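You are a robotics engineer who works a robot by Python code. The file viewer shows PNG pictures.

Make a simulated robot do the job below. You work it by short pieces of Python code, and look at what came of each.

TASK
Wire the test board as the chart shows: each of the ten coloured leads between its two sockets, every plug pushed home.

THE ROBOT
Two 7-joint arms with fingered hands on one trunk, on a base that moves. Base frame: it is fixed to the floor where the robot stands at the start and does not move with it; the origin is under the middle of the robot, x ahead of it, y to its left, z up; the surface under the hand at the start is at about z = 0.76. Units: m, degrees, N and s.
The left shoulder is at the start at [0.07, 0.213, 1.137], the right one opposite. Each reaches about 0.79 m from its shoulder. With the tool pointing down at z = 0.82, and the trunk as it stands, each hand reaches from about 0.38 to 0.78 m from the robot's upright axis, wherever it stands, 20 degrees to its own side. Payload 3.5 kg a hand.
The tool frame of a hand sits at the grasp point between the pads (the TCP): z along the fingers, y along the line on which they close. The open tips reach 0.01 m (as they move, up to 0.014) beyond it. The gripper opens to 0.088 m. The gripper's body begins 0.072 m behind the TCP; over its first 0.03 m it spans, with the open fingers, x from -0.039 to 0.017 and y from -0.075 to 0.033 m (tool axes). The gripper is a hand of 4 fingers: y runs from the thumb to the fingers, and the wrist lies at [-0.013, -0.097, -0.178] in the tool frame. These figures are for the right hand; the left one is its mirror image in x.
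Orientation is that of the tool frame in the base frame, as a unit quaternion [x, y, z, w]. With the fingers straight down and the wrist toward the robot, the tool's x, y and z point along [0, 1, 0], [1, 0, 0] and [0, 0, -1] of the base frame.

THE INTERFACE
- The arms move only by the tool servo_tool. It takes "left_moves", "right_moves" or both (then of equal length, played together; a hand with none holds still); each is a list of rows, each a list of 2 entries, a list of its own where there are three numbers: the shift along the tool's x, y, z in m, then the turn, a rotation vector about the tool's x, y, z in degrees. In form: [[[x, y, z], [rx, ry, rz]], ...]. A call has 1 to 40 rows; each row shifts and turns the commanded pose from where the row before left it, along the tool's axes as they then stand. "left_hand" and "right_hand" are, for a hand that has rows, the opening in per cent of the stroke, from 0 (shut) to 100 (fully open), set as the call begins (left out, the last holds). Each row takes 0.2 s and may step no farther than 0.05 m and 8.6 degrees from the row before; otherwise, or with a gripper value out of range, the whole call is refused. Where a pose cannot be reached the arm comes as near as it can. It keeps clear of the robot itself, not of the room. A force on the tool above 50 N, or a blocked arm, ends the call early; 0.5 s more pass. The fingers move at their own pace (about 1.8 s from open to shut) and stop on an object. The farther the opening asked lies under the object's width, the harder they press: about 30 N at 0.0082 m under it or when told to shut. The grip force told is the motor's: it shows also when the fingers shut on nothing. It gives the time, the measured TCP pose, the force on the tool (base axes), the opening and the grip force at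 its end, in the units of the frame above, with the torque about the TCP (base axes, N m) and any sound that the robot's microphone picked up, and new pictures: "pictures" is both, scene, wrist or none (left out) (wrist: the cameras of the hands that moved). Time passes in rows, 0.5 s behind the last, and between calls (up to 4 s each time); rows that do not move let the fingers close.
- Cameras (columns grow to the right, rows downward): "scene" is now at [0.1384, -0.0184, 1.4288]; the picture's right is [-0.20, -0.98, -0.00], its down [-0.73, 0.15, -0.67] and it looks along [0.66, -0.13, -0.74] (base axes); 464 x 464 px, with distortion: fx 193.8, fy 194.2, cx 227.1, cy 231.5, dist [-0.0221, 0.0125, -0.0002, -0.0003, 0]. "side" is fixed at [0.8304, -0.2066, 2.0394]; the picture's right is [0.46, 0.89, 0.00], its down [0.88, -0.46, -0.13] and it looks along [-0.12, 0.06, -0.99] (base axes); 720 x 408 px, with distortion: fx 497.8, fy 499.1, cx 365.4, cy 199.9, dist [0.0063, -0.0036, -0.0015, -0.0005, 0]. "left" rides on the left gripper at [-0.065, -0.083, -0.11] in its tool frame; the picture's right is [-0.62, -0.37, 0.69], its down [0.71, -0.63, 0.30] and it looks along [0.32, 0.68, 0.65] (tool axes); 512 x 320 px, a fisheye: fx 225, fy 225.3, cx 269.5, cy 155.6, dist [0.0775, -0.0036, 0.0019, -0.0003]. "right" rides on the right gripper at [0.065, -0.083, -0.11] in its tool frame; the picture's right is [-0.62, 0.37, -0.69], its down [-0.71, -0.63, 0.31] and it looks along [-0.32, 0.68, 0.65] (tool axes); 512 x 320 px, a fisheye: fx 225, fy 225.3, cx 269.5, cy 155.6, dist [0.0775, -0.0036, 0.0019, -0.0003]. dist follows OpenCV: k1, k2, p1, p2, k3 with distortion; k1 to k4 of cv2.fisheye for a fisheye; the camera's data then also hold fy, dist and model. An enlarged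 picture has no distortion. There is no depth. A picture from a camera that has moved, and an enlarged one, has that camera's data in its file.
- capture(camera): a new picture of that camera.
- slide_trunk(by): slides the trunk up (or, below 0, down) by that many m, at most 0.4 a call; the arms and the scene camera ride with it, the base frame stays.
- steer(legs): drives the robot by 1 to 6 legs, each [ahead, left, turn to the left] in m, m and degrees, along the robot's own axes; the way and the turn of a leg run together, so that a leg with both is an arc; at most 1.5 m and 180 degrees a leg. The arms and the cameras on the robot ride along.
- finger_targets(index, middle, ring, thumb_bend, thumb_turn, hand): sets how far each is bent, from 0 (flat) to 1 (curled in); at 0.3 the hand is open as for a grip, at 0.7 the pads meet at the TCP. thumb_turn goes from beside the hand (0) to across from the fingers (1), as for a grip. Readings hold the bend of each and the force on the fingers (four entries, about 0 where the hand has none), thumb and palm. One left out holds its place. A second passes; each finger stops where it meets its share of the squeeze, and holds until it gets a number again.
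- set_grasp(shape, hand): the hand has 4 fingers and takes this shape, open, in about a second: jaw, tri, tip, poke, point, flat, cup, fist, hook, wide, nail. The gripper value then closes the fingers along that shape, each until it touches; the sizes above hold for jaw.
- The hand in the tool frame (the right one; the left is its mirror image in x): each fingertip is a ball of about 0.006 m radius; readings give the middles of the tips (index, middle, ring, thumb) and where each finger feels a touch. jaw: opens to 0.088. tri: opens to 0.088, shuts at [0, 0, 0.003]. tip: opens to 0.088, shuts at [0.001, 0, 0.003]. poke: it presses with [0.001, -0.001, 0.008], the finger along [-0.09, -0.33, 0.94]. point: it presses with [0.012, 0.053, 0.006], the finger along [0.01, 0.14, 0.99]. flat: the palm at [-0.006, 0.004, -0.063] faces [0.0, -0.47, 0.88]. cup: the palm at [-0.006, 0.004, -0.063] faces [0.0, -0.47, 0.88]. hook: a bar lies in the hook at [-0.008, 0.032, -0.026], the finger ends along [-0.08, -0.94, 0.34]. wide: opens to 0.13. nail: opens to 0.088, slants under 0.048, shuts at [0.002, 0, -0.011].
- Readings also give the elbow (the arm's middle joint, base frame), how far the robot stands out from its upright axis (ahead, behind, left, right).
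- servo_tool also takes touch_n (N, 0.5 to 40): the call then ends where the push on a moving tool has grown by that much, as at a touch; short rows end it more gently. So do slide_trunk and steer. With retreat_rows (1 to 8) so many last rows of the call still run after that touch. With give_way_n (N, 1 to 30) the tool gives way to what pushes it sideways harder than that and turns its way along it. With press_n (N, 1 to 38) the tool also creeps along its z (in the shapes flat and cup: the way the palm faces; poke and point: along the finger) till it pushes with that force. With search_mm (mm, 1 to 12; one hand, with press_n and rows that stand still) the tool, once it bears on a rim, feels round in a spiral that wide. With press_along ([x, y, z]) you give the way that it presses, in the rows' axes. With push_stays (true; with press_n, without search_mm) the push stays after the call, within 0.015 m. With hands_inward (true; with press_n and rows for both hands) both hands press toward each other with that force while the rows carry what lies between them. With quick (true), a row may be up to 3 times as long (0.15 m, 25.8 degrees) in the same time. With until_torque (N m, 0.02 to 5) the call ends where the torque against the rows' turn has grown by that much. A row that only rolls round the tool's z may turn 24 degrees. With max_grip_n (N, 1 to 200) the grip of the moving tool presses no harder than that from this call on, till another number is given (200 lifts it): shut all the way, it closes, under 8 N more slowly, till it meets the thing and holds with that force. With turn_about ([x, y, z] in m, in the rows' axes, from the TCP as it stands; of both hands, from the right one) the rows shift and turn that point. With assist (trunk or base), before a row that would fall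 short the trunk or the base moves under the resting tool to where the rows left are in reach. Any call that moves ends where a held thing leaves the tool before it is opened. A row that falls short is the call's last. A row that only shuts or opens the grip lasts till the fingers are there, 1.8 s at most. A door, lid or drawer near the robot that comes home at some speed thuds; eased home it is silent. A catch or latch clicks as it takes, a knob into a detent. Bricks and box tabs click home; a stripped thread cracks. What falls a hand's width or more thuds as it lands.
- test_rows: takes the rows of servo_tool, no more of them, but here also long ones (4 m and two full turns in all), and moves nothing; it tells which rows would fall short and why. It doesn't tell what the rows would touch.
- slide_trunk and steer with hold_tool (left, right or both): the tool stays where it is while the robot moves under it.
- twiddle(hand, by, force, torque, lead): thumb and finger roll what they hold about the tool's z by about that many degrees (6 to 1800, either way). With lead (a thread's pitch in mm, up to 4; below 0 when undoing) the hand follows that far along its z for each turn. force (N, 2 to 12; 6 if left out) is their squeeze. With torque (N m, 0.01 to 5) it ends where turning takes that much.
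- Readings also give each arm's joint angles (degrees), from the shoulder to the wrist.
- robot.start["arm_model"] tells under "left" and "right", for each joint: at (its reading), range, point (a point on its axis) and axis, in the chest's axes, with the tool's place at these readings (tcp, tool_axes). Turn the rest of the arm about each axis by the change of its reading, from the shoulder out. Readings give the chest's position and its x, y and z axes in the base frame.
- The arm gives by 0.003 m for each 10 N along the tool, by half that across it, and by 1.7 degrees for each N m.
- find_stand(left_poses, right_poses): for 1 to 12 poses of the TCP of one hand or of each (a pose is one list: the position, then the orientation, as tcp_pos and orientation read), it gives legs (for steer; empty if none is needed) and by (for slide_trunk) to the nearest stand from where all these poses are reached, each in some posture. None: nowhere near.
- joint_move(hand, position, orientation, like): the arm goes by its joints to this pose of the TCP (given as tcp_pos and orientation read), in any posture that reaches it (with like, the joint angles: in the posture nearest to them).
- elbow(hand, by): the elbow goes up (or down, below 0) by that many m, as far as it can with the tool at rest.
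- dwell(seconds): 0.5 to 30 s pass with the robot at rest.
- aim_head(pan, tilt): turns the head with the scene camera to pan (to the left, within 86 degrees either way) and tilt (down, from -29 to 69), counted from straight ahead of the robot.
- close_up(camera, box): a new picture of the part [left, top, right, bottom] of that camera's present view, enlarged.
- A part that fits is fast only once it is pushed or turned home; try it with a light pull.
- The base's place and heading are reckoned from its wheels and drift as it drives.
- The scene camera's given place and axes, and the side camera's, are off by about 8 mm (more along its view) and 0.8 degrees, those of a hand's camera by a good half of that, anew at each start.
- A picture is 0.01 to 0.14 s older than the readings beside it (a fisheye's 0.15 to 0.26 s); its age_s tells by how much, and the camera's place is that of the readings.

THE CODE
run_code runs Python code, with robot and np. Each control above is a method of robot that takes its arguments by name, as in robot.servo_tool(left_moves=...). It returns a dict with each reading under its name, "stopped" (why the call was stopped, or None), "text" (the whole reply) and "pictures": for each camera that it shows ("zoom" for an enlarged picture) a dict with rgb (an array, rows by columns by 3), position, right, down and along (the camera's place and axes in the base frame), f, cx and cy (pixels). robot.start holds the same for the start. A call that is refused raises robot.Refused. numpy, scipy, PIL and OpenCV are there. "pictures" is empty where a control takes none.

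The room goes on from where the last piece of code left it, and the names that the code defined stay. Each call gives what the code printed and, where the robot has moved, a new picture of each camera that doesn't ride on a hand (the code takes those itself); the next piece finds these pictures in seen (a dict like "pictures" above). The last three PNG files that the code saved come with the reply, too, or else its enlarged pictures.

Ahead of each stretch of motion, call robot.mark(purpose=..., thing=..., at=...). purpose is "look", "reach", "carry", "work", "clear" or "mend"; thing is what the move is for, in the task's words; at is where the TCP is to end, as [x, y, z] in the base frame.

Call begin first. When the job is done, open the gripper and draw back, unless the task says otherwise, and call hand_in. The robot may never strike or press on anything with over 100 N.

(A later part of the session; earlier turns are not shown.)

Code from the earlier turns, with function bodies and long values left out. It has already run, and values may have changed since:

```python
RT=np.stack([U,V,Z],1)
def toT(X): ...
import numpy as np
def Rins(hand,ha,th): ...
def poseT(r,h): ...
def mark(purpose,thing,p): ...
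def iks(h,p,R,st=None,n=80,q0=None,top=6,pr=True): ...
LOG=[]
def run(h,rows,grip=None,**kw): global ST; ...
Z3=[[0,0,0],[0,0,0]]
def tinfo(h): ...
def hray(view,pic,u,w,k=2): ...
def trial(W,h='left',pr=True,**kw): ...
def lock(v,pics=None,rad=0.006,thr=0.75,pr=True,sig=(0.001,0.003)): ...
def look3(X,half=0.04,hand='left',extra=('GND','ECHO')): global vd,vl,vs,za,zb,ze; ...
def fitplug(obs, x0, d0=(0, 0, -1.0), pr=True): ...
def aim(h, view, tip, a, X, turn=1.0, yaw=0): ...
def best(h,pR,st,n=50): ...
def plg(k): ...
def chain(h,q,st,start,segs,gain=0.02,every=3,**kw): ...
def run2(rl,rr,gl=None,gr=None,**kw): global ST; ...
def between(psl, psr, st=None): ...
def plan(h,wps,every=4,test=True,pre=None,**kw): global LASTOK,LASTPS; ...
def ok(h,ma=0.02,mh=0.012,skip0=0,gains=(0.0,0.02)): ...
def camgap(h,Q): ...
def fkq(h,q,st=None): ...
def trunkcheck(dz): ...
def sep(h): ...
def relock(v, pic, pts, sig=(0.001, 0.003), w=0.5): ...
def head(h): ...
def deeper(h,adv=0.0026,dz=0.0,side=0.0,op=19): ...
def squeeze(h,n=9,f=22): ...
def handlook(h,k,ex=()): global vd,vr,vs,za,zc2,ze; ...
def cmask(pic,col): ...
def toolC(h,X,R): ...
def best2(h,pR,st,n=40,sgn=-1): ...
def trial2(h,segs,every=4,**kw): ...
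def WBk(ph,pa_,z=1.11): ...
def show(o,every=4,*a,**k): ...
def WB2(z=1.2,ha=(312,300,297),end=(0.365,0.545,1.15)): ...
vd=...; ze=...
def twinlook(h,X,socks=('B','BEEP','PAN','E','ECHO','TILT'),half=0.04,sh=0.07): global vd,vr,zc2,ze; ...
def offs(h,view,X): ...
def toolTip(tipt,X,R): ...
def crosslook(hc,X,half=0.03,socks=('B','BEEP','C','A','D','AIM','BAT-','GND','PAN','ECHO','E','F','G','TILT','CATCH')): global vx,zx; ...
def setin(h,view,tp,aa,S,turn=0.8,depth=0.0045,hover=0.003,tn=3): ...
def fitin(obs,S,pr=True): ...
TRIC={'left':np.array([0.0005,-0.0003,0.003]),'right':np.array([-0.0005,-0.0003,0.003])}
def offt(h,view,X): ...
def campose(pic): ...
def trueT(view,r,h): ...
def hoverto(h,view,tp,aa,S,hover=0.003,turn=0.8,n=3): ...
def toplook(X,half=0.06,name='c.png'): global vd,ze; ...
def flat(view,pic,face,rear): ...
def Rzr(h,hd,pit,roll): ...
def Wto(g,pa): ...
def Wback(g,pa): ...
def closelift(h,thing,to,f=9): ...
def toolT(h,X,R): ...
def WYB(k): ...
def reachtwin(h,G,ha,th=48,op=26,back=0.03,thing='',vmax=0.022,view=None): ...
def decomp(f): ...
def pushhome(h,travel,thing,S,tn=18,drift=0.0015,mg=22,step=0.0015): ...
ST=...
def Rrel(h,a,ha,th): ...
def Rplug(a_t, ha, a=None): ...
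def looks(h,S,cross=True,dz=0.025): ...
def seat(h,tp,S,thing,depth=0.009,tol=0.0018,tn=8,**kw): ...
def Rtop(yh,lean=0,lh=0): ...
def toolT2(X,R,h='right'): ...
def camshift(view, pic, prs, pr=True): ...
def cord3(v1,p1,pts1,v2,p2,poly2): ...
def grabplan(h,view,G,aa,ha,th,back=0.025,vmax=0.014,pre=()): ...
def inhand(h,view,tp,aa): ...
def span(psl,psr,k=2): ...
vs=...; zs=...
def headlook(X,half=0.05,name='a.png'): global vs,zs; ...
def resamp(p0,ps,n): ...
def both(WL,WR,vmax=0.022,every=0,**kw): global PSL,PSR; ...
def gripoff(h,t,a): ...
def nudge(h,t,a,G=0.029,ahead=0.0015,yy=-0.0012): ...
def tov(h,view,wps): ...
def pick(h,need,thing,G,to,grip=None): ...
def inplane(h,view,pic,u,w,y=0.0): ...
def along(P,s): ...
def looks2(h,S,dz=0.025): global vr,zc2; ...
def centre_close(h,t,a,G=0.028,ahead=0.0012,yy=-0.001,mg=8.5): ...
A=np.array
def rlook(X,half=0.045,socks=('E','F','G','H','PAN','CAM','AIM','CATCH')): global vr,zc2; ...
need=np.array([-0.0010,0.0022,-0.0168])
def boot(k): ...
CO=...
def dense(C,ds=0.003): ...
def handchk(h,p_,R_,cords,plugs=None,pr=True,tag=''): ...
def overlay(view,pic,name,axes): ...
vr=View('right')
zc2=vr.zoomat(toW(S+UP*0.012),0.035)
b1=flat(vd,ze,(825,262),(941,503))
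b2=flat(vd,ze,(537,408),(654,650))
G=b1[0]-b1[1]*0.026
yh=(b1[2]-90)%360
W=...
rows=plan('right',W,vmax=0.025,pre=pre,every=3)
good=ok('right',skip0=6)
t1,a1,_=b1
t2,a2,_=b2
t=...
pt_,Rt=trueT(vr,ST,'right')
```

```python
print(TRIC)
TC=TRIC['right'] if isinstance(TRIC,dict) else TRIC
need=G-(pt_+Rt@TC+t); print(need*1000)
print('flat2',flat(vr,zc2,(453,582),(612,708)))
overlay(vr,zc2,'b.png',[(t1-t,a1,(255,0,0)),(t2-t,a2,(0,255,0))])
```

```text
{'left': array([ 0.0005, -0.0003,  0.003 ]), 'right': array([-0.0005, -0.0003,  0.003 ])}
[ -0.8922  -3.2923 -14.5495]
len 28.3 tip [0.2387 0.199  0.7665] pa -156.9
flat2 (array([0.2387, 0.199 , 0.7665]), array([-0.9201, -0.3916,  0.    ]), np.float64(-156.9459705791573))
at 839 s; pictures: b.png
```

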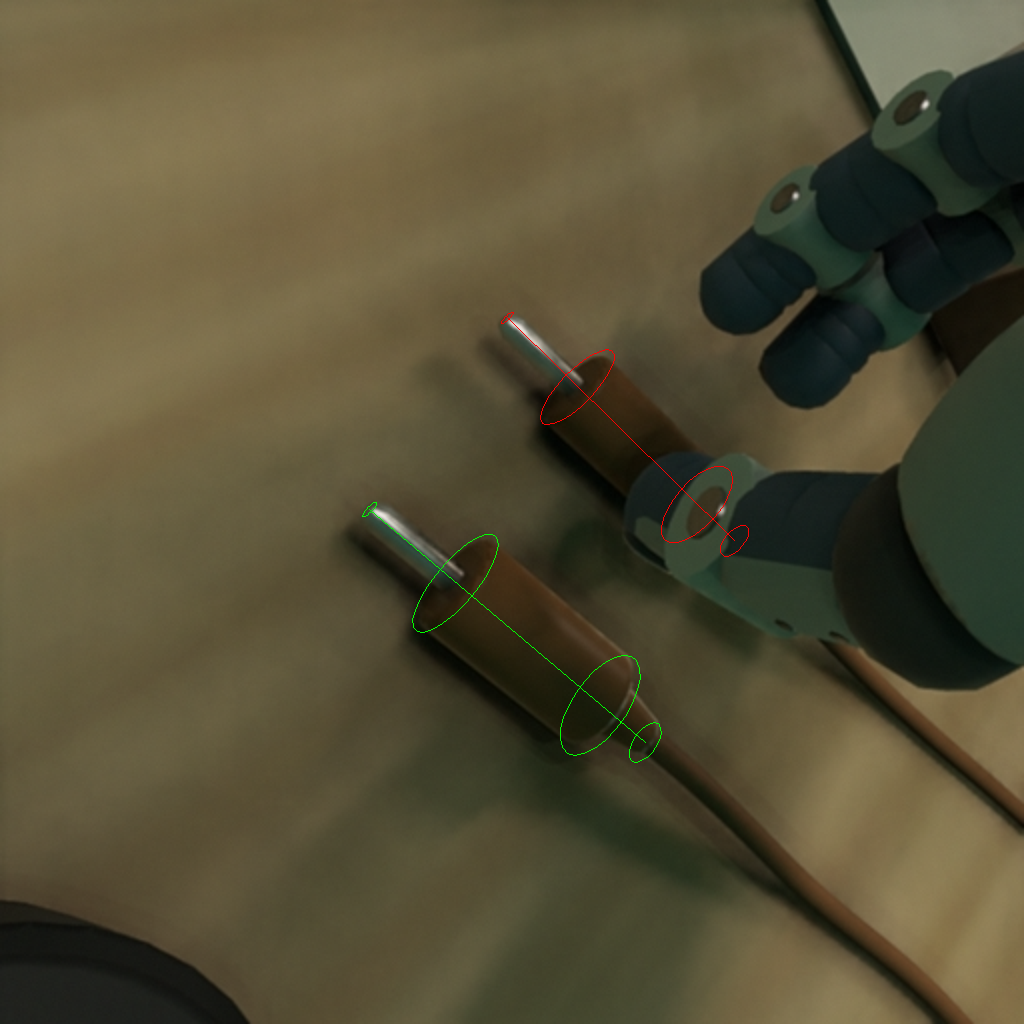

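```python
print(len(LOG), type(LOG[-1]), [type(x) for x in LOG[-1]] if isinstance(LOG[-1],(tuple,list)) else list(LOG[-1].keys())[:8])
def getr(e):
    if isinstance(e,dict): return e
    for x in e:
        if isinstance(x,dict) and 'right_tcp_pos' in x: return x
for i,e in enumerate(LOG):
    r=getr(e)
    if r is None or 'right_tcp_pos' not in r: continue
    p,R=poseT(r,'right')
    if p[2]<0.792 and i>len(LOG)-140: print(i,np.round(p,4),str(r.get('stopped'))[:30], np.round(r['right_finger forces'],1))
```

```text
270 <class 'tuple'> [<class 'str'>, <class 'dict'>, <class 'list'>, <class 'dict'>]
131 [0.5648 0.5155 0.7693] stopped in row 10 (right hand) [0.  0.  0.  0.  0.5 0.1]
132 [0.5646 0.5155 0.7688] None [1.9 1.4 0.  0.  4.8 0.1]
133 [0.5648 0.5163 0.7787] None [1.5 1.4 0.  0.  2.9 0. ]
134 [0.5651 0.5167 0.7784] None [2.  2.3 0.1 0.1 4.1 0. ]
180 [0.053  0.2525 0.7736] stopped in row 7 (right hand): [0.  1.4 0.  0.  0.  0. ]
181 [0.053  0.2524 0.7734] None [2.1 2.7 0.1 0.  4.9 0. ]
182 [0.0529 0.2528 0.7812] None [1.4 2.1 0.1 0.  3.6 0. ]
183 [0.053  0.253  0.7813] stopped in row 1 (right hand): [0.  0.  0.1 0.1 0.  0.1]
184 [0.0539 0.2531 0.7753] None [0.1 0.  0.  0.  0.1 0. ]
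185 [0.0536 0.2531 0.7758] None [1.5 2.9 0.  0.1 3.5 0. ]
186 [0.0546 0.2524 0.7825] stopped in row 4 (right hand): [0.1 0.  0.1 0.  0.  0. ]
187 [0.0522 0.2503 0.7769] None [0.  0.  0.1 0.  0.1 0. ]
188 [0.0537 0.2497 0.7715] stopped in row 6 (right hand): [0. 0. 0. 0. 0. 0.]
189 [0.0535 0.2496 0.7712] None [2.8 2.9 0.  0.1 5.4 0. ]
190 [0.0521 0.2492 0.7802] None [3.2 2.8 0.1 0.  5.9 0. ]
212 [0.071  0.1805 0.7878] None [0.  0.  0.  0.  0.1 0.1]
213 [0.0674 0.1793 0.7704] stopped in row 11 (right hand) [0.1 0.1 0.  0.  3.3 0. ]
214 [0.0673 0.1789 0.7706] None [2.5 3.1 0.1 0.  6.5 0. ]
215 [0.0691 0.1792 0.7775] None [2.7 3.9 0.  0.1 6.8 0.1]
241 [0.1874 0.0509 0.7887] None [0.  0.  0.  0.  0.  0.1]
242 [0.1856 0.0534 0.7715] stopped in row 11 (right hand) [0.  0.  0.  0.  0.3 0. ]
243 [0.1856 0.0536 0.7715] None [4.4 2.7 0.  0.  5.5 0. ]
244 [0.1835 0.0525 0.7798] None [3.5 3.  0.1 0.  6.5 0.1]
at 839 s; pictures: none, as the robot has not moved
```

```python
prs=[(t1,(506,319)),(t1-a1*0.0135,(574,388))]
def camshift_z(view,pic,prs,tz):
    Am=np.zeros((2,2)); b=np.zeros(2)
    for X,(u,w) in prs:
        o,d=hray(view,pic,u,w); o=toT(o); d=RT.T@d
        M=np.eye(3)-np.outer(d,d); v=A(X)-o-A([0,0,tz])
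        Am+=M[:2,:2]; b+=(M@v)[:2]
    return np.r_[np.linalg.solve(Am,b),tz]
for nz in (-0.0145,-0.0155,-0.0165):
    tz=G[2]-(pt_+Rt@TC)[2]-nz
    tt=camshift_z(vr,zc2,prs,tz); print(nz,np.round((G-(pt_+Rt@TC+tt))*1000,2))
tz=G[2]-(pt_+Rt@TC)[2]+0.0158
need=G-(pt_+Rt@TC+camshift_z(vr,zc2,prs,tz)); need[2]=-0.0168; print(need*1000)
okk=pick('right',need,'brown plug',G,A([0.35,0.405,1.226]))
print(okk)
rlook(G+A([-0.005,0,0.01]),0.05)
```

```text
-0.0145 [ -0.91  -3.77 -14.5 ]
-0.0155 [ -0.8   -3.05 -15.5 ]
-0.0165 [ -0.68  -2.33 -16.5 ]
[ -0.7613  -2.8297 -16.8   ]
right stop: stopped in row 11 (right hand): the force on the tool changed by as much as was asked; the commanded pose now lies on the row's line, as far along as the tool got T [0.2463 0.2322 0.7694] F [0.5404 0.5366 1.6   ] w 0.0173 grip 0.1 q [ 103   20  -25   97  -50  -30 -125] el [0.25 0.21 1.22] zc 1.1816
    {'right_touch': [None, None, None, [0.003, -0.018, 0.0099]], "right joints allow a turn about the tool's z of": [120.0, -80.0], 'stopped in row 11 (right hand)': "the force on the tool changed by as much as was asked; the commanded pose now lies on the row's line, as far along as the tool got"}
  pinch [0.2464 0.2319 0.7654] ff [0.0, 0.0, 0.0, 0.0, 1.4, 0.1] tips [0.0073, 0.015, 0.0027] [0.0003, -0.0151, 0.0022] touch [None, None, None, [0.003, -0.018, 0.0099]] depth [None, None, None, 0.0099]
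right stop: None T [0.2464 0.2322 0.7696] F [0.1529 1.2436 2.5   ] w 0.0066 grip 4.4 q [ 103   20  -25   97  -50  -30 -125] el [0.25 0.21 1.22] zc 1.1816
    {'left_mean force': [-0.01, -0.12, -0.21], 'right_mean force': [0.03, 0.11, 1.92], 'right_touch': [[0.0074, 0.0049, 0.0043], [-0.0072, 0.0052, 0.0041], None, [0.0007, -0.0074, 0.0053]], "right joints allow a turn about the tool's z of": [120.0, -80.0]}
  pinch [0.2465 0.2319 0.7656] ff [2.7, 3.0, 0.0, 0.0, 7.2, 0.0] tips [0.0077, 0.0086, 0.0022] [0.0002, -0.0109, 0.0027] touch [[0.0074, 0.0049, 0.0043], [-0.0072, 0.0052, 0.0041], None, [0.0007, -0.0074, 0.0053]] depth [0.0043, 0.0041, None, 0.0053]
right stop: None T [0.2468 0.2324 0.7811] F [ 0.1878  0.6121 -0.8   ] w 0.007 grip 6.3 q [ 105   20  -26   98  -50  -30 -125] el [0.25 0.21 1.23] zc 1.1816
    {'right_touch': [[0.0068, 0.0052, 0.0041], [-0.0081, 0.0043, 0.004], None, [-0.0002, -0.0064, 0.0029]], "right joints allow a turn about the tool's z of": [120.0, -80.0]}
  pinch [0.2469 0.2321 0.7771] ff [3.4, 3.0, 0.1, 0.0, 6.5, 0.1] tips [0.0077, 0.0086, 0.0022] [0.0002, -0.0109, 0.0027] touch [[0.0068, 0.0052, 0.0041], [-0.0081, 0.0043, 0.004], None, [-0.0002, -0.0064, 0.0029]] depth [0.0041, 0.004, None, 0.0029]
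True
right locked on ['H', 'CAM'] err mm 0.02 d [ 0.5 -0.6  0.3] [ 0.01  0.02 -0.16]
at 845 s; pictures: scene, side, b.png
```

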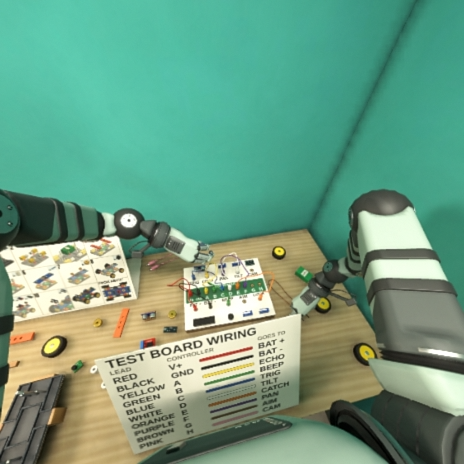

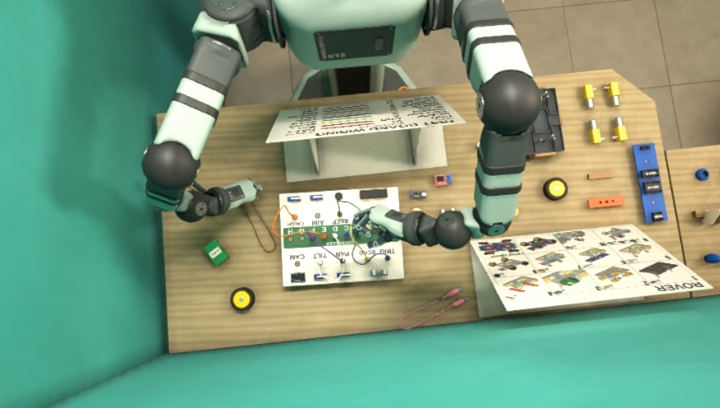

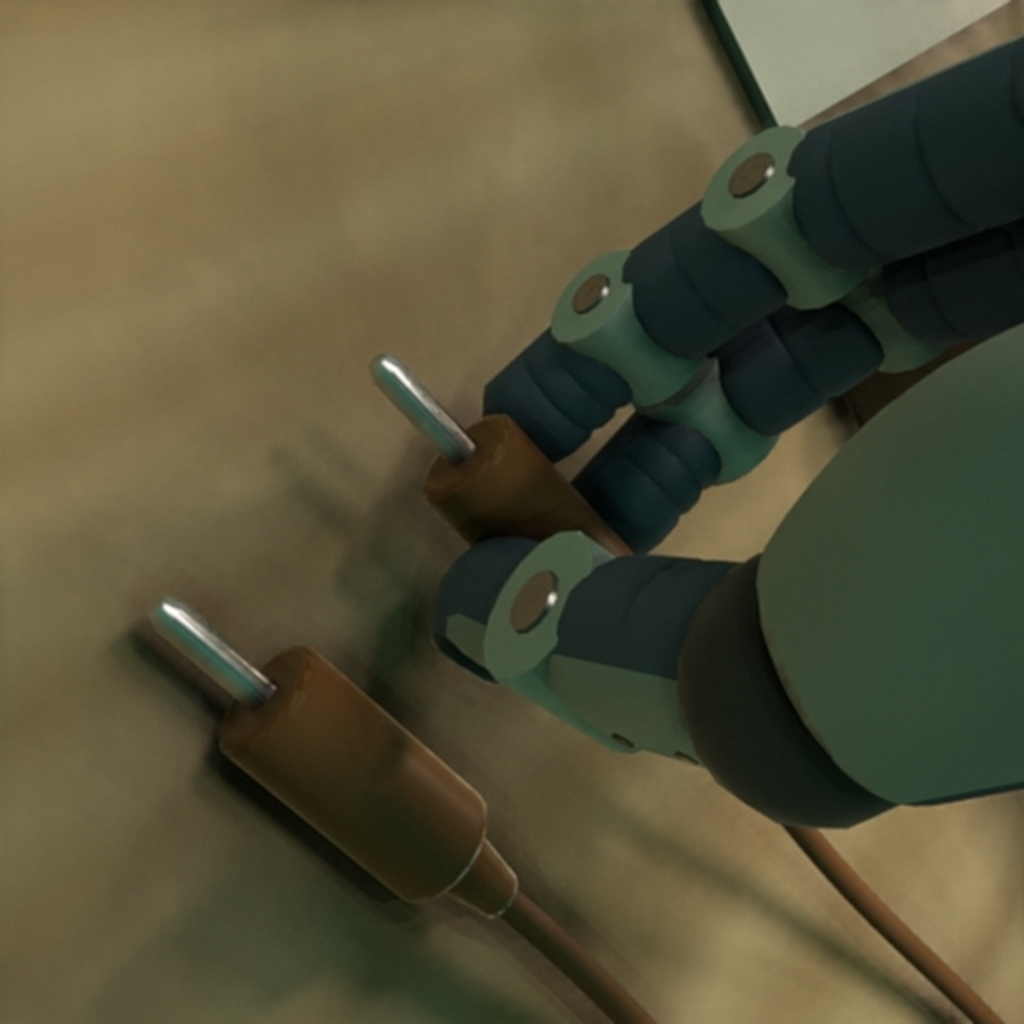

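```python
X=A([0.38,0.38,0.86])
headlook(X,0.13,'a.png'); toplook(X,0.13,'b.png')
crosslook('left',A([0.37,0.37,0.85]),0.11)
import shutil; shutil.copy('a.png','c.png')
headlook(X,0.13,'a.png')
```

```text
scene locked on ['H', 'AIM', 'G', 'CAM'] err mm 0.10 d [-0.1  0.   0.1] [-0.01  0.02  0.01]
side locked on ['H', 'AIM', 'G', 'CAM'] err mm 0.06 d [0. 0. 0.] [ 0.   -0.01  0.03]
left no sockets
scene locked on ['H', 'AIM', 'G', 'CAM'] err mm 0.10 d [-0.1  0.   0.1] [-0.01  0.02  0.01]
at 845 s; pictures: b.png, c.png, a.png
```

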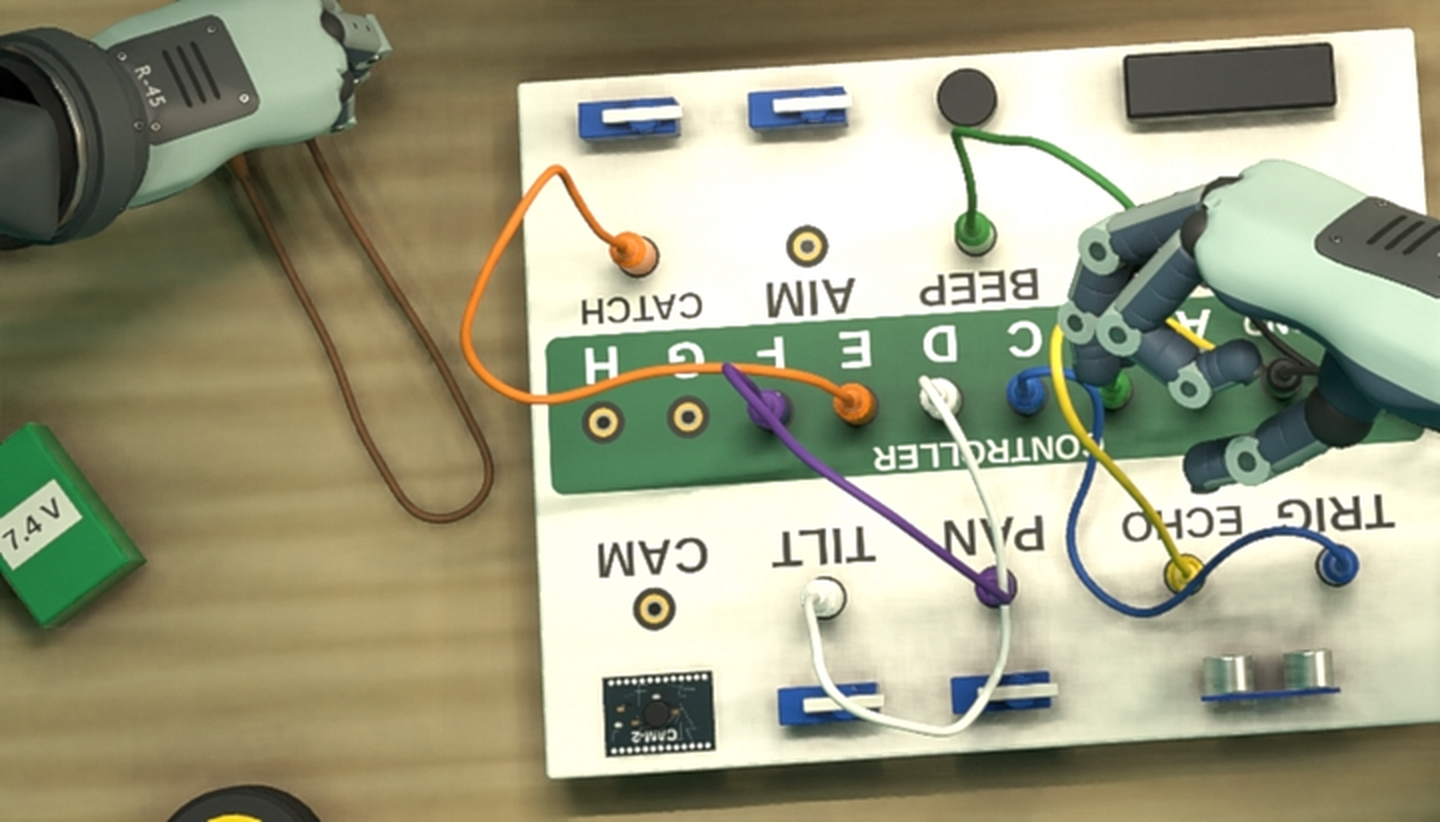

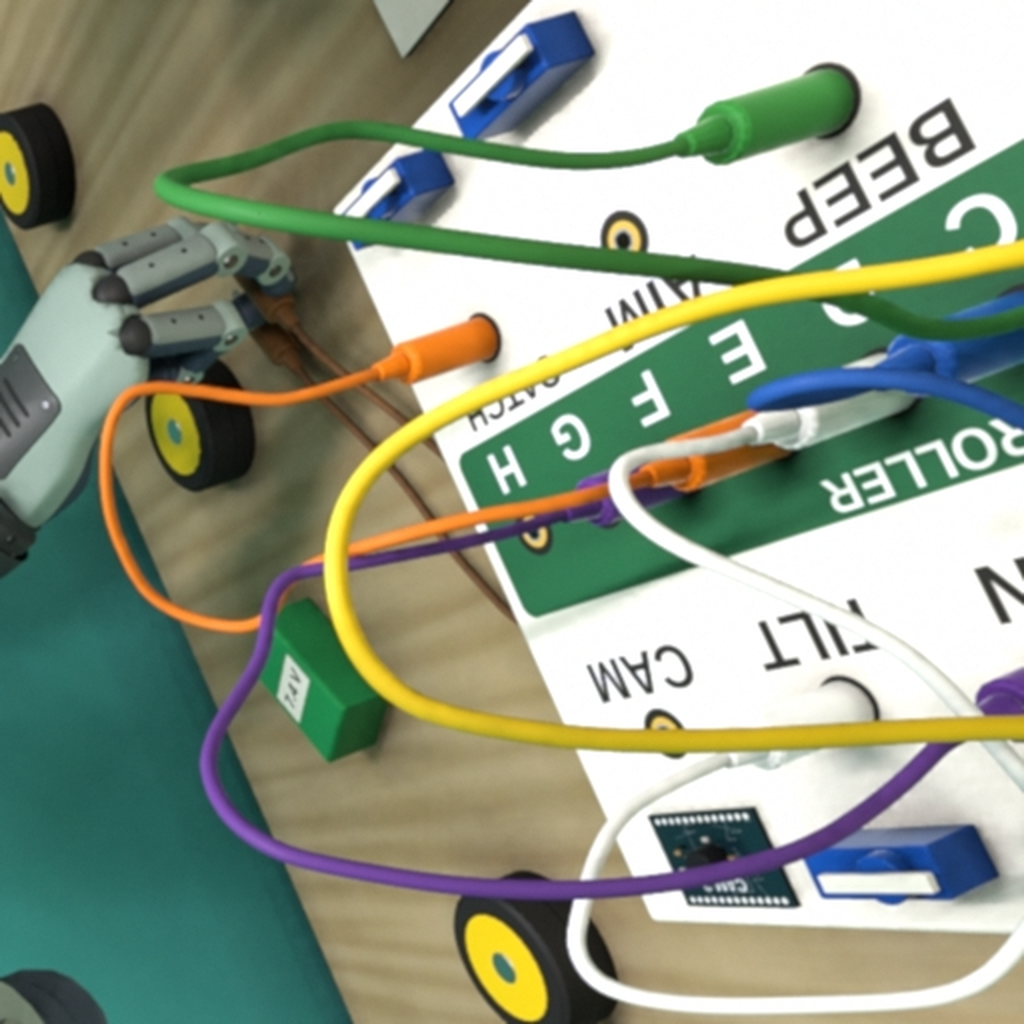

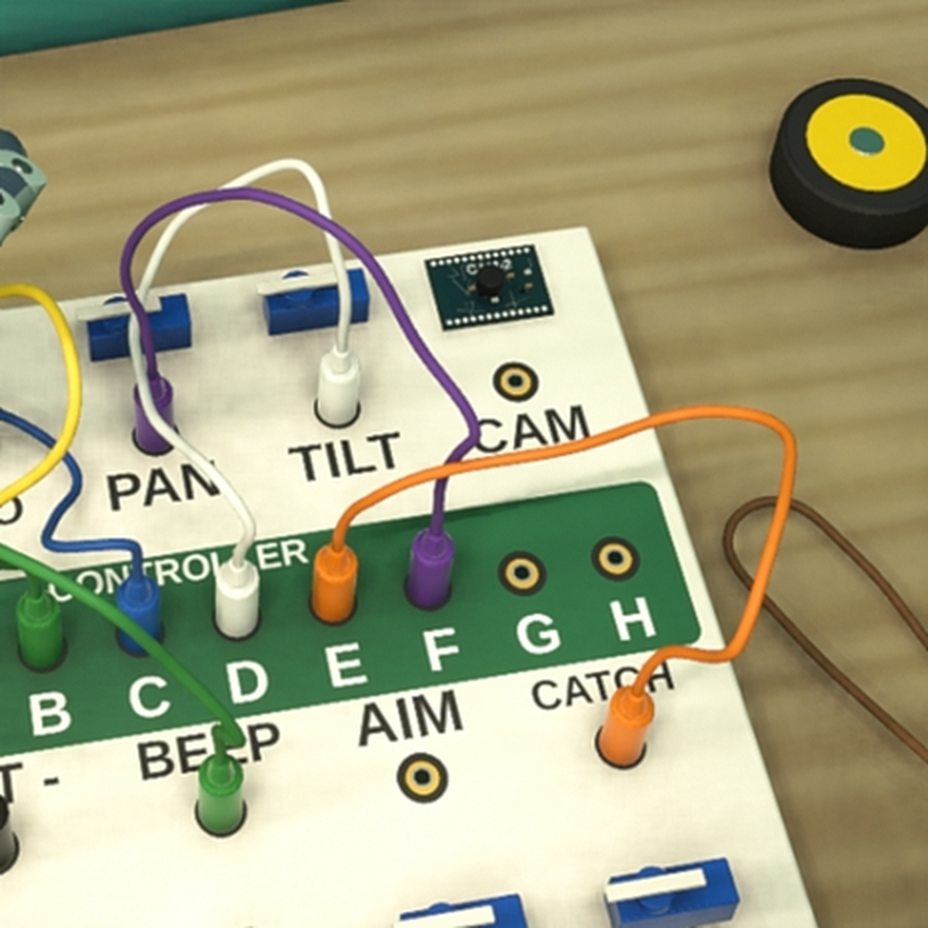

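```python
oh=[(340,545),(345,520),(370,495),(410,476),(460,465),(520,457),(580,443),(640,424),(700,411),(750,414),(785,432),(791,460),(783,510),(768,570),(748,630),(732,655),(700,654),(665,652),(648,668),(636,690)]
ot=[(850,398),(835,385),(800,373),(750,368),(700,369),(650,374),(600,388),(550,399),(510,394),(480,372),(466,335),(475,290),(500,240),(530,195),(555,169),(567,180),(580,205),(600,230),(622,245)]
ph=[(436,530),(440,490),(452,462),(475,432),(465,405),(430,360),(395,305),(365,255),(320,218),(270,197),(230,193),(185,200),(145,225),(126,265),(135,305),(148,340),(152,378)]
ptp=[(762,402),(745,385),(728,368),(735,385),(760,415),(800,455),(850,490),(900,522),(950,558),(985,585),(1003,598),(995,588)]
print(decomp(cord3)); print(decomp(handchk)); print(decomp(Rins)); print(decomp(Rtop))
P=cord3(vs,zs,oh,vd,ze,ot)
P2=cord3(vs,zs,ph,vd,ze,ptp)
print(np.round(A(CO),3))
```

```text
poly2=np.array(poly2,float); i=each(range((len(poly2)-1)));   append np.linspace(poly2[i],poly2[(i+1)],40); <JUMP_BACKWARD to L1>; range((len(poly2)-1)); i=i; dense=np.concatenate([]); q=each(dense); <CALL_INTRINSIC_1 INTRINSIC_LIST_TO_TUPLE>; <CALL_FUNCTION_EX >;   append [v2,p2]+q; <JUMP_BACKWARD to L3>; hray; r2=dense; q=[]; out=[]; q=each(pts1); <CALL_INTRINSIC_1 INTRINSIC_LIST_TO_TUPLE>; <CALL_FUNCTION_EX >; r1=[v1,p1]+q; r=each(r2);   append abs((np.dot((r[0]-r1[0]),np.cross(r1[1],r[1]))/np.linalg.norm(np.cross(r1[1],r[1])))); <JUMP_BACKWARD to L6>; r2; ds=[]; r=r; j=int(np.argmin(ds)); out.append(meet(r1,r2[j])[0]); print(q,np.round(dense[j]),out[-1],('%.1f'%(1000*ds[j]))); <JUMP_BACKWARD to L5>; hray; return np.array(out); q; <SWAP>; i=pts1; <RERAISE >; <SWAP>; ?; <SWAP>; q=?; <RERAISE >; <SWAP>; ?; <SWAP>; r=?; <RERAISE >
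X=handsph(h,p_[None],R_[None])#0; r=handsph(h,p_[None],R_[None])#1; X=X[0]; IF_FALSE (hbool(==)'right') ->130; <JUMP_FORWARD to L2>; tips=([]+(1, 1, 1)*[]+(-1, 1, 1)); X=np.vstack([X,(p_+(tips@R_.T))]); r=np.r_[[r,([0.006]*3)]]; out=[]; IF_TRUE plugs ->298; plugs; k=each(DONE); Pk=(sockT(k)+np.outer(np.linspace(0.006,0.03,6),UP)); rk=np.array([]+(0.0065, 0.0065, 0.0065, 0.0065, 0.006, 0.003)); d=((np.linalg.norm((X[[[None,None],None]]-Pk[None]),2 kw('axis',))-r[[[None,None],None]])-rk[None]).min(); IF_TRUE (dbool(<)0.015) ->632; <JUMP_BACKWARD to L4>; out.append(('%s %.0f'%[k,(d*1000)])); <JUMP_BACKWARD to L4>; DONE; nm=each(cords.items())#0; C=each(cords.items())#1; D_=dense(C)[0]; d=((np.linalg.norm((X[[[None,None],None]]-D_[None]),2 kw('axis',))-r[[[None,None],None]])-0.0015); j=d.min(0); IF_TRUE (j.min()bool(<)0.005) ->952; <JUMP_BACKWARD to L7>; i=j.argmin(); out.append(('%s %.0f at %s (tool %s) len %.0f'%[nm,(j.min()*1000),np.round(D_[i],3),np.round((R_.T@(D_[i]-p_)),3),((j<0).sum()*3)])); <JUMP_BACKWARD to L7>; cords.items(); IF_FALSE pr ->1312; print(tag,' | '.join(out)); return None; return None
return Rgrip(hand,DN,hv(ha),th)
y=hv(yh); z=-UP; R=np.stack([np.cross(y,z),y,z],1); return (rv((np.radians(lean)*np.cross(z,hv(lh))))@R)
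(340, 545) [847. 395.] [0.377  0.4167 0.8353] 0.0
(345, 520) [841. 390.] [0.3761 0.4161 0.8512] 0.0
(370, 495) [818. 379.] [0.3732 0.4107 0.8685] 0.1
(410, 476) [783. 371.] [0.3705 0.4013 0.8801] 0.0
(460, 465) [740. 368.] [0.3686 0.3885 0.8847] 0.2
(520, 457) [688. 370.] [0.3677 0.3727 0.8848] 0.1
(580, 443) [635. 378.] [0.3686 0.3561 0.8847] 0.0
(640, 424) [609. 236.] [0.3323 0.3618 0.9586] 0.1
(700, 411) [525. 396.] [0.3707 0.3225 0.8858] 0.1
(750, 414) [486. 377.] [0.3641 0.3121 0.8919] 0.0
(785, 432) [466. 336.] [0.3521 0.3088 0.9022] 0.0
(791, 460) [475. 290.] [0.3394 0.3141 0.9122] 0.3
(783, 510) [490. 261.] [0.3302 0.3181 0.9049] 0.0
(768, 570) [515. 218.] [0.3176 0.3259 0.9008] 0.0
(748, 630) [542. 183.] [0.3068 0.3337 0.8935] 0.0
(732, 655) [558. 172.] [0.3032 0.3383 0.8892] 0.1
(700, 654) [578. 201.] [0.311  0.3416 0.8747] 0.0
(665, 652) [568. 395.] [0.3626 0.3159 0.7549] 0.1
(648, 668) [585. 391.] [0.3615 0.3207 0.7483] 0.0
(636, 690) [597. 389.] [0.3601 0.3235 0.7369] 0.1
(436, 530) [762. 402.] [0.3764 0.3894 0.8346] 0.1
(440, 490) [755. 409.] [0.3794 0.3887 0.8516] 0.1
(452, 462) [745. 385.] [0.3734 0.3889 0.8778] 0.0
(475, 432) [728. 368.] [0.3692 0.3861 0.8998] 0.8
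(465, 405) [731. 375.] [0.3723 0.3882 0.9089] 0.0
(430, 360) [754. 408.] [0.3831 0.395  0.9152] 0.0
(395, 305) [777. 432.] [0.3918 0.4027 0.93  ] 0.1
(365, 255) [798. 453.] [0.3991 0.4094 0.9438] 0.0
(320, 218) [832. 477.] [0.4074 0.4192 0.951 ] 0.0
(270, 197) [872. 504.] [0.4161 0.43   0.9509] 0.1
(230, 193) [906. 527.] [0.4233 0.4388 0.945 ] 0.2
(185, 200) [945. 554.] [0.4322 0.4486 0.9323] 0.1
(145, 225) [983. 584.] [0.4415 0.4579 0.9101] 0.0
(126, 265) [1003.  598.] [0.4462 0.4626 0.8853] 0.5
(135, 305) [1001.  595.] [0.4451 0.461  0.8661] 0.0
(148, 340) [992. 590.] [0.4433 0.4579 0.8494] 0.0
(152, 378) [993. 591.] [0.4432 0.4571 0.8283] 0.0
[[0.378 0.417 0.831]
 [0.378 0.414 0.857]
 [0.377 0.4   0.88 ]
 [0.378 0.38  0.897]
 [0.38  0.361 0.907]
 [0.383 0.345 0.917]
 [0.376 0.33  0.927]
 [0.351 0.324 0.93 ]
 [0.33  0.329 0.92 ]
 [0.305 0.336 0.895]
 [0.316 0.344 0.865]
 [0.322 0.349 0.831]]
at 845 s; pictures: none, as the robot has not moved
```

```python
CO=A([[0.377,0.4167,0.8353],[0.3761,0.4161,0.8512],[0.3732,0.4107,0.8685],[0.3705,0.4013,0.8801],[0.3686,0.3885,0.8847],[0.3677,0.3727,0.8848],[0.3686,0.3561,0.8847],[0.3707,0.3225,0.8858],[0.3641,0.3121,0.8919],[0.3521,0.3088,0.9022],[0.3394,0.3141,0.9122],[0.3302,0.3181,0.9049],[0.3176,0.3259,0.9008],[0.3068,0.3337,0.8935],[0.3032,0.3383,0.8892],[0.311,0.3416,0.8747],[0.319,0.346,0.85],[0.322,0.349,0.832]])
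CP=P2.copy()
def hd(R): 
    z=R[:,2]; y=R[:,1]
    return 'zh %.0f dip %.0f yh %.0f'%(np.degrees(np.arctan2(z[1],z[0])),np.degrees(np.arcsin(-z[2])),np.degrees(np.arctan2(y[1],y[0])))
for i in range(244,270):
    r=getr(LOG[i]); p,R=poseT(r,'right'); pl,Rl=poseT(r,'left')
    print(i,'R',np.round(p,3),hd(R),'w %.3f'%r['right_opening'] if 'right_opening' in r else '','| L',np.round(pl,3),hd(Rl))
print(decomp(iks)); print(decomp(plan))
```

```text
244 R [0.183 0.052 0.78 ] zh -107 dip 90 yh -109  | L [0.318 0.475 1.025] zh -56 dip 42 yh -146
245 R [0.35  0.134 1.155] zh 103 dip 76 yh -47  | L [0.318 0.475 1.025] zh -56 dip 42 yh -146
246 R [0.448 0.365 1.25 ] zh 58 dip 54 yh 42  | L [0.318 0.475 1.025] zh -56 dip 42 yh -146
247 R [0.448 0.365 1.25 ] zh 58 dip 54 yh 42  | L [0.409 0.42  1.045] zh -59 dip 36 yh -146
248 R [0.454 0.409 0.991] zh 119 dip 55 yh 42  | L [0.411 0.449 1.177] zh -56 dip 42 yh -146
249 R [0.417 0.417 0.973] zh 55 dip 38 yh 144  | L [0.41  0.45  1.177] zh -56 dip 42 yh -146
250 R [0.441 0.456 0.97 ] zh 58 dip 34 yh 144  | L [0.41  0.45  1.177] zh -56 dip 42 yh -146
251 R [0.44  0.459 0.971] zh 58 dip 34 yh 144  | L [0.41  0.45  1.177] zh -56 dip 42 yh -146
252 R [0.441 0.458 0.836] zh 50 dip 53 yh 139  | L [0.426 0.477 1.021] zh -56 dip 42 yh -146
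253 R [0.443 0.458 0.83 ] zh 51 dip 52 yh 139  | L [0.426 0.477 1.021] zh -56 dip 42 yh -146
254 R [0.441 0.457 0.819] zh 51 dip 52 yh 139  | L [0.425 0.477 1.021] zh -56 dip 42 yh -146
255 R [0.443 0.459 0.81 ] zh 51 dip 52 yh 139  | L [0.427 0.478 1.023] zh -56 dip 42 yh -146
256 R [0.426 0.436 0.843] zh 55 dip 51 yh 142  | L [0.426 0.476 1.022] zh -56 dip 42 yh -146
257 R [0.406 0.439 0.945] zh 72 dip 43 yh 156  | L [0.425 0.476 1.022] zh -56 dip 42 yh -146
258 R [0.414 0.46  0.951] zh 73 dip 42 yh 156  | L [0.425 0.476 1.022] zh -56 dip 42 yh -146
259 R [0.415 0.456 0.948] zh 73 dip 42 yh 156  | L [0.425 0.476 1.022] zh -56 dip 42 yh -146
260 R [0.415 0.455 0.948] zh 73 dip 42 yh 156  | L [0.426 0.476 1.021] zh -56 dip 42 yh -146
261 R [0.414 0.459 0.947] zh 73 dip 42 yh 156  | L [0.425 0.476 1.022] zh -56 dip 42 yh -146
262 R [0.415 0.461 0.946] zh 73 dip 42 yh 156  | L [0.426 0.476 1.022] zh -56 dip 42 yh -146
263 R [0.415 0.461 0.946] zh 73 dip 42 yh 156  | L [0.426 0.476 1.022] zh -56 dip 42 yh -146
264 R [0.415 0.461 0.947] zh 73 dip 42 yh 156  | L [0.398 0.517 1.021] zh -56 dip 42 yh -146
265 R [0.375 0.392 0.834] zh 77 dip 40 yh 165  | L [0.398 0.517 1.021] zh -56 dip 42 yh -146
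266 R [0.376 0.389 0.827] zh 80 dip 39 yh 165  | L [0.398 0.517 1.02 ] zh -56 dip 42 yh -146
267 R [0.376 0.39  0.818] zh 80 dip 39 yh 165  | L [0.398 0.517 1.022] zh -56 dip 42 yh -146
268 R [0.378 0.39  0.811] zh 80 dip 39 yh 165  | L [0.398 0.517 1.022] zh -56 dip 42 yh -146
269 R [0.368 0.324 0.832] zh 78 dip 42 yh 161  | L [0.399 0.517 1.022] zh -56 dip 42 yh -146
IF_TRUE st ->52; st; st=standT(ST); s=solve(h,st,p,R,n); IF_NOT_NONE s ->126; IF_FALSE pr ->122; print('no IK'); return []; q=np.degrees(s['q']); sc_=((np.minimum(s['jm'],25)+(400*np.minimum(s['cl'],0.06)))+(400*np.minimum(s['cs'],0.02))); IF_NONE q0 ->462; sc_=(sc_-(0.08*np.linalg.norm((q-np.array(q0)),1 kw('axis',)))); out=[]; i=each(np.argsort(-sc_)); <MAKE_FUNCTION >; <SET_FUNCTION_ATTRIBUTE closure>; IF_TRUE <code>(out()) ->574; <JUMP_BACKWARD to L5>; out.append(q[i]); IF_FALSE pr ->852; print('  ik',np.round(q[i]).astype(int),('jm %.0f cl %.3f %s self %.2f'%[s['jm'][i],s['cl'][i],s['w'][i],s['cs'][i]]),np.round(s['el'][i],2)); IF_TRUE (len(out)bool(>=)top) ->886; <JUMP_BACKWARD to L5>; [i,q]; return out; all; return out
p=poseT(ST,h)#0; R=poseT(ST,h)#1; IF_TRUE pre ->58; pre; pre=[]; IF_FALSE pre ->94; <JUMP_FORWARD to L3>; <BUILD_MAP >; <DICT_MERGE >; <CALL_FUNCTION_EX >; ps=([([[p,R]]+list(wps))]+kw); rows=torows(p,R,ps); LASTPS=ps; LASTOK=True; gain=each((0.0, 0.02)); o=sim(h,ps,ST[(h+'_joint angles')],standT(ST),gain); IF_FALSE every ->306; IF_FALSE gain ->306; show(o,every); x=each(o);   append x['cl']; <JUMP_BACKWARD to L6>; o; x=x; i=int(np.argmin([])); x=each(o);   append x['ch']; <JUMP_BACKWARD to L8>; o; x=x; j=int(np.argmin([])); <MAKE_FUNCTION >; 'gain'(gain,('arm %.3f %s @%d'%[o[i]['cl'],o[i]['w'],i]),('hand %.3f %s @%d'%[o[j]['ch'],o[j]['wh'],j]),'maxerr %.3f',(max%<code>(o())),'end q',np.round(o[-1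]['q']).astype(int)); <JUMP_BACKWARD to L4>; print; IF_FALSE test ->1064; k=int(np.ceil((len(ps)/40))); IF_FALSE (kbool(==)1) ->848; <JUMP_FORWARD to L12>; tr=torows(p,R,(ps[[(k-1),-1,k]][None:39]+[ps[-1]])); <BUILD_MAP >; <BUILD_MAP >; <DICT_MERGE >; <CALL_FUNCTION_EX >; t=tr['text'].split('\n')[0]; LASTOK=('every row is in reach' in t); print(len(rows),'rows:',t[None:330]); return rows; (); x=robot.test_rows; <RERAISE >; rows; x=(0.0, 0.02); <RERAISE >
at 845 s; pictures: none, as the robot has not moved
```

```python
for i in range(215,241):
    r=getr(LOG[i]); p,R=poseT(r,'right'); pl,Rl=poseT(r,'left')
    print(i,'R',np.round(p,3),hd(R),'| L',np.round(pl,3),hd(Rl))
W=[(A([0.255,0.232,0.86]),Rtop(108,4,100)),(A([0.275,0.235,1.0]),Rtop(98,16,110)),(A([0.29,0.255,1.12]),Rtop(88,26,100)),(A([0.315,0.31,1.215]),Rtop(85,34,85)),(A([0.345,0.375,1.255]),Rtop(85,40,75))]
rows=plan('right',W,vmax=0.035,every=3); print(LASTOK)
iks('left',A([0.41,0.375,1.05]),Rins('left',304,48),top=3)
```

```text
215 R [0.069 0.179 0.778] zh -127 dip 90 yh 85 | L [0.399 0.492 1.006] zh -50 dip 48 yh -146
216 R [0.354 0.405 1.226] zh 75 dip 50 yh 87 | L [0.399 0.492 1.006] zh -50 dip 48 yh -146
217 R [0.354 0.405 1.226] zh 75 dip 50 yh 87 | L [0.426 0.4   1.025] zh -62 dip 41 yh -146
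218 R [0.429 0.383 0.998] zh 64 dip 42 yh 154 | L [0.41  0.45  1.167] zh -56 dip 42 yh -146
219 R [0.442 0.421 0.971] zh 64 dip 42 yh 154 | L [0.41  0.451 1.167] zh -56 dip 42 yh -146
220 R [0.436 0.407 0.971] zh 64 dip 42 yh 154 | L [0.41  0.45  1.167] zh -56 dip 42 yh -146
221 R [0.438 0.441 0.962] zh 66 dip 45 yh 154 | L [0.41  0.451 1.167] zh -56 dip 42 yh -146
222 R [0.44  0.444 0.96 ] zh 66 dip 45 yh 154 | L [0.411 0.451 1.167] zh -56 dip 42 yh -146
223 R [0.439 0.443 0.96 ] zh 66 dip 45 yh 154 | L [0.411 0.451 1.167] zh -56 dip 42 yh -146
224 R [0.439 0.445 0.961] zh 66 dip 45 yh 154 | L [0.411 0.451 1.167] zh -56 dip 42 yh -146
225 R [0.438 0.448 0.959] zh 66 dip 45 yh 154 | L [0.411 0.451 1.167] zh -56 dip 42 yh -146
226 R [0.38  0.413 0.838] zh 66 dip 48 yh 157 | L [0.344 0.435 1.025] zh -56 dip 42 yh -146
227 R [0.378 0.417 0.83 ] zh 66 dip 48 yh 156 | L [0.344 0.435 1.025] zh -56 dip 42 yh -146
228 R [0.379 0.417 0.818] zh 66 dip 49 yh 156 | L [0.344 0.435 1.025] zh -56 dip 42 yh -146
229 R [0.377 0.417 0.811] zh 66 dip 48 yh 157 | L [0.343 0.436 1.025] zh -56 dip 42 yh -146
230 R [0.359 0.385 0.823] zh 66 dip 49 yh 156 | L [0.346 0.434 1.025] zh -56 dip 42 yh -146
231 R [0.316 0.404 0.953] zh 68 dip 46 yh 154 | L [0.346 0.434 1.025] zh -56 dip 42 yh -146
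232 R [0.329 0.421 0.949] zh 68 dip 46 yh 154 | L [0.346 0.434 1.025] zh -56 dip 42 yh -146
233 R [0.327 0.42  0.951] zh 68 dip 46 yh 154 | L [0.346 0.434 1.025] zh -56 dip 42 yh -146
234 R [0.328 0.42  0.951] zh 68 dip 46 yh 154 | L [0.346 0.434 1.024] zh -56 dip 42 yh -146
235 R [0.328 0.42  0.951] zh 68 dip 46 yh 154 | L [0.318 0.474 1.025] zh -56 dip 42 yh -146
236 R [0.32  0.348 0.837] zh 76 dip 43 yh 162 | L [0.318 0.474 1.025] zh -56 dip 42 yh -146
237 R [0.321 0.345 0.83 ] zh 75 dip 46 yh 162 | L [0.318 0.473 1.025] zh -56 dip 42 yh -146
238 R [0.318 0.345 0.817] zh 75 dip 46 yh 162 | L [0.317 0.474 1.025] zh -56 dip 42 yh -146
239 R [0.319 0.345 0.809] zh 75 dip 46 yh 162 | L [0.317 0.476 1.025] zh -56 dip 42 yh -146
240 R [0.32  0.267 0.844] zh 61 dip 61 yh 143 | L [0.318 0.475 1.026] zh -56 dip 42 yh -146
gain 0.0 arm 0.042 wallR @10 hand 0.037 wheels @0 maxerr 0.000 end q [164  41  -1 104 -59 -45 -53]
   0 [0.248 0.232 0.789] q [ 106   21  -25   99  -48  -32 -125] e 0.000 arm 0.106 wallR hand 0.037 wheels self 0.11
   3 [0.257 0.232 0.876] q [ 123   26  -27  105  -46  -43 -122] e 0.000 arm 0.091 wallR hand 0.089 plugs self 0.11
   6 [0.27  0.234 0.963] q [ 139   34  -25  104  -46  -58 -107] e 0.000 arm 0.069 wallR hand 0.099 wallR self 0.12
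   9 [0.281 0.24  1.049] q [153  43 -23 103 -48 -67 -87] e 0.000 arm 0.051 wallR hand 0.083 wallR self 0.14
   12 [0.293 0.26  1.135] q [163  48 -19 101 -58 -69 -61] e 0.000 arm 0.046 wallR hand 0.085 wallR self 0.15
   15 [0.313 0.305 1.21 ] q [166  44 -14 101 -68 -58 -48] e 0.000 arm 0.070 wallR hand 0.118 wallR self 0.14
   18 [0.342 0.369 1.253] q [164  38  -5 103 -65 -44 -50] e 0.000 arm 0.103 wallR hand 0.174 wallR self 0.13
   19 [0.345 0.375 1.255] q [164  39  -4 103 -64 -43 -51] e 0.000 arm 0.103 wallR hand 0.180 wallR self 0.13
gain 0.02 arm 0.046 wallR @11 hand 0.037 wheels @0 maxerr 0.000 end q [164  39  -4 103 -64 -43 -51]
20 rows: every row is in reach
True
  ik [ 109   10   63   81    5  -37 -147] jm 25 cl 0.135 chart self 0.07 [0.27 0.77 1.27]
  ik [ 117    4   44   80  -21  -35 -131] jm 27 cl 0.148 chart self 0.05 [0.26 0.74 1.3 ]
  ik [ 122   -7   25   76  -47  -29 -114] jm 16 cl 0.156 chart self 0.03 [0.25 0.7  1.32]
at 845 s; pictures: scene, side
```

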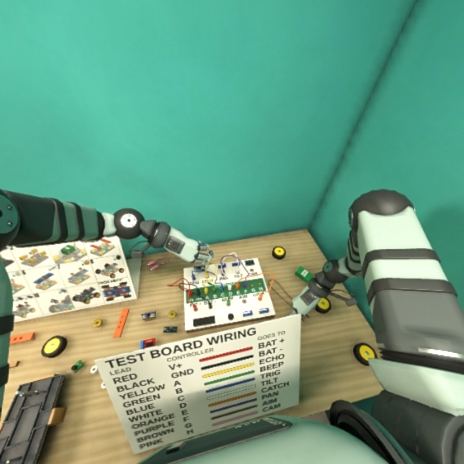

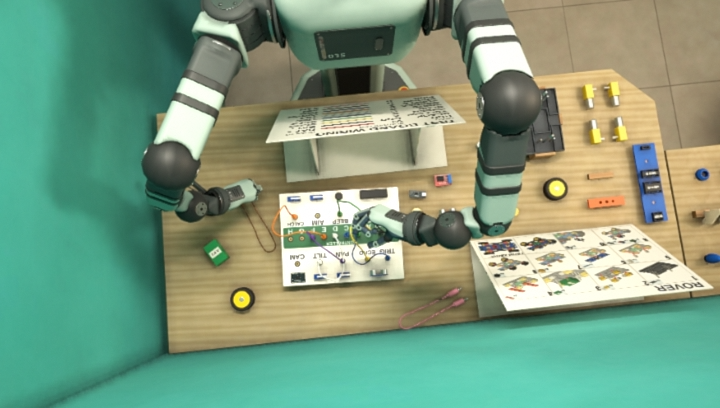

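```python
W=[(A([0.255,0.232,0.86]),Rtop(108,4,100)),(A([0.275,0.235,1.0]),Rtop(98,16,110)),(A([0.288,0.252,1.125]),Rtop(88,26,100)),(A([0.312,0.298,1.225]),Rtop(85,34,85)),(A([0.345,0.375,1.258]),Rtop(85,40,75))]
rows=plan('right',W,vmax=0.03)
if LASTOK:
    mark('carry','brown lead',W[-1][0])
    run('right',rows+[Z3]*2,None); tinfo('right')
```

```text
gain 0.0 arm 0.040 wallR @12 hand 0.036 wheels @0 maxerr 0.000 end q [164  40  -2 103 -60 -44 -52]
   0 [0.247 0.232 0.788] q [ 106   21  -25   99  -48  -31 -125] e 0.000 arm 0.106 wallR hand 0.036 wheels self 0.11
   4 [0.26  0.232 0.895] q [ 127   27  -27  106  -45  -46 -120] e 0.000 arm 0.086 wallR hand 0.093 plugs self 0.11
   8 [0.275 0.235 1.001] q [146  38 -24 104 -45 -64 -99] e 0.000 arm 0.060 wallR hand 0.090 wallR self 0.13
   12 [0.286 0.249 1.108] q [161  46 -22 102 -55 -69 -69] e 0.000 arm 0.043 wallR hand 0.079 wallR self 0.15
   16 [0.306 0.286 1.211] q [167  47 -14  99 -68 -63 -45] e 0.000 arm 0.055 wallR hand 0.100 wallR self 0.15
   20 [0.342 0.369 1.257] q [164  38  -5 102 -66 -44 -49] e 0.000 arm 0.104 wallR hand 0.174 wallR self 0.13
   21 [0.345 0.375 1.258] q [164  38  -3 103 -64 -43 -50] e 0.000 arm 0.104 wallR hand 0.180 wallR self 0.13
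gain 0.02 arm 0.043 wallR @13 hand 0.036 wheels @0 maxerr 0.000 end q [164  38  -3 103 -64 -43 -50]
22 rows: every row is in reach
right stop: None T [0.3447 0.3752 1.2578] F [-0.1685 -0.3894  0.    ] w 0.0069 grip 6.8 q [166  40  -3 104 -61 -44 -52] el [0.07 0.13 1.39] zc 1.1825
    {'left_mean force': [-0.14, 0.03, -0.1], 'right_mean force': [0.01, 0.21, -0.07], 'right_touch': [[0.0073, 0.0054, 0.0047], [-0.0064, 0.0061, 0.0036], None, [-0.0007, -0.0073, 0.0021]], "right joints allow a turn about the tool's z of": [50.0, -40.0]}
  pinch [0.3454 0.3774 1.2546] ff [3.2, 2.9, 0.0, 0.0, 6.4, 0.0] tips [0.0077, 0.0086, 0.0022] [0.0002, -0.0109, 0.0027] touch [[0.0073, 0.0054, 0.0047], [-0.0064, 0.0061, 0.0036], None, [-0.0007, -0.0073, 0.0021]] depth [0.001, -0.0019, None, 0.0062]
at 851 s; pictures: scene, side
```

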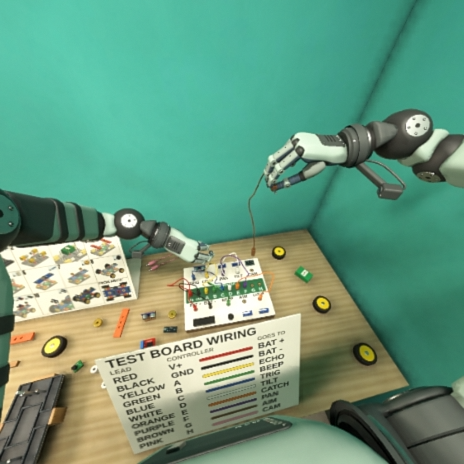

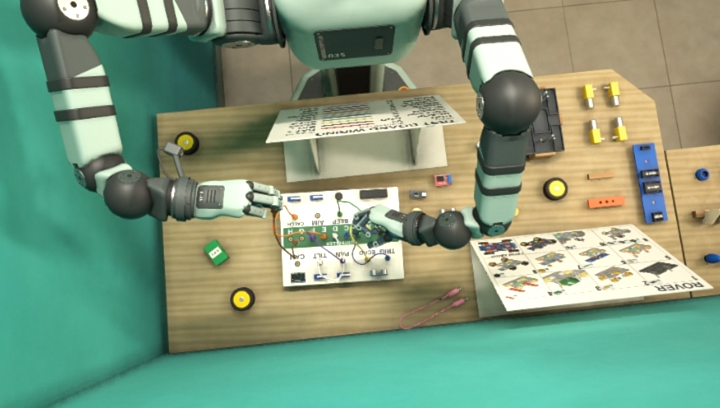

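```python
X=A([0.415,0.37,1.02])
headlook(X,0.08,'b.png'); crosslook('left',X,0.08)
print(decomp(grabplan))
```

```text
scene locked on ['G', 'H', 'AIM', 'CAM'] err mm 0.03 d [-0.1  0.   0. ] [-0.01  0.02 -0.01]
left no sockets
R=Rrel(h,aa,ha,th)#0; n=Rrel(h,aa,ha,th)#1; W=(list(pre)+[toolT(h,((G-(n*back))+(UP*0.002)),R),toolT(h,G,R)]); return planv(h,view,W,0,vmax kw('every', 'vmax'))
at 853 s; pictures: b.png, a.png
```

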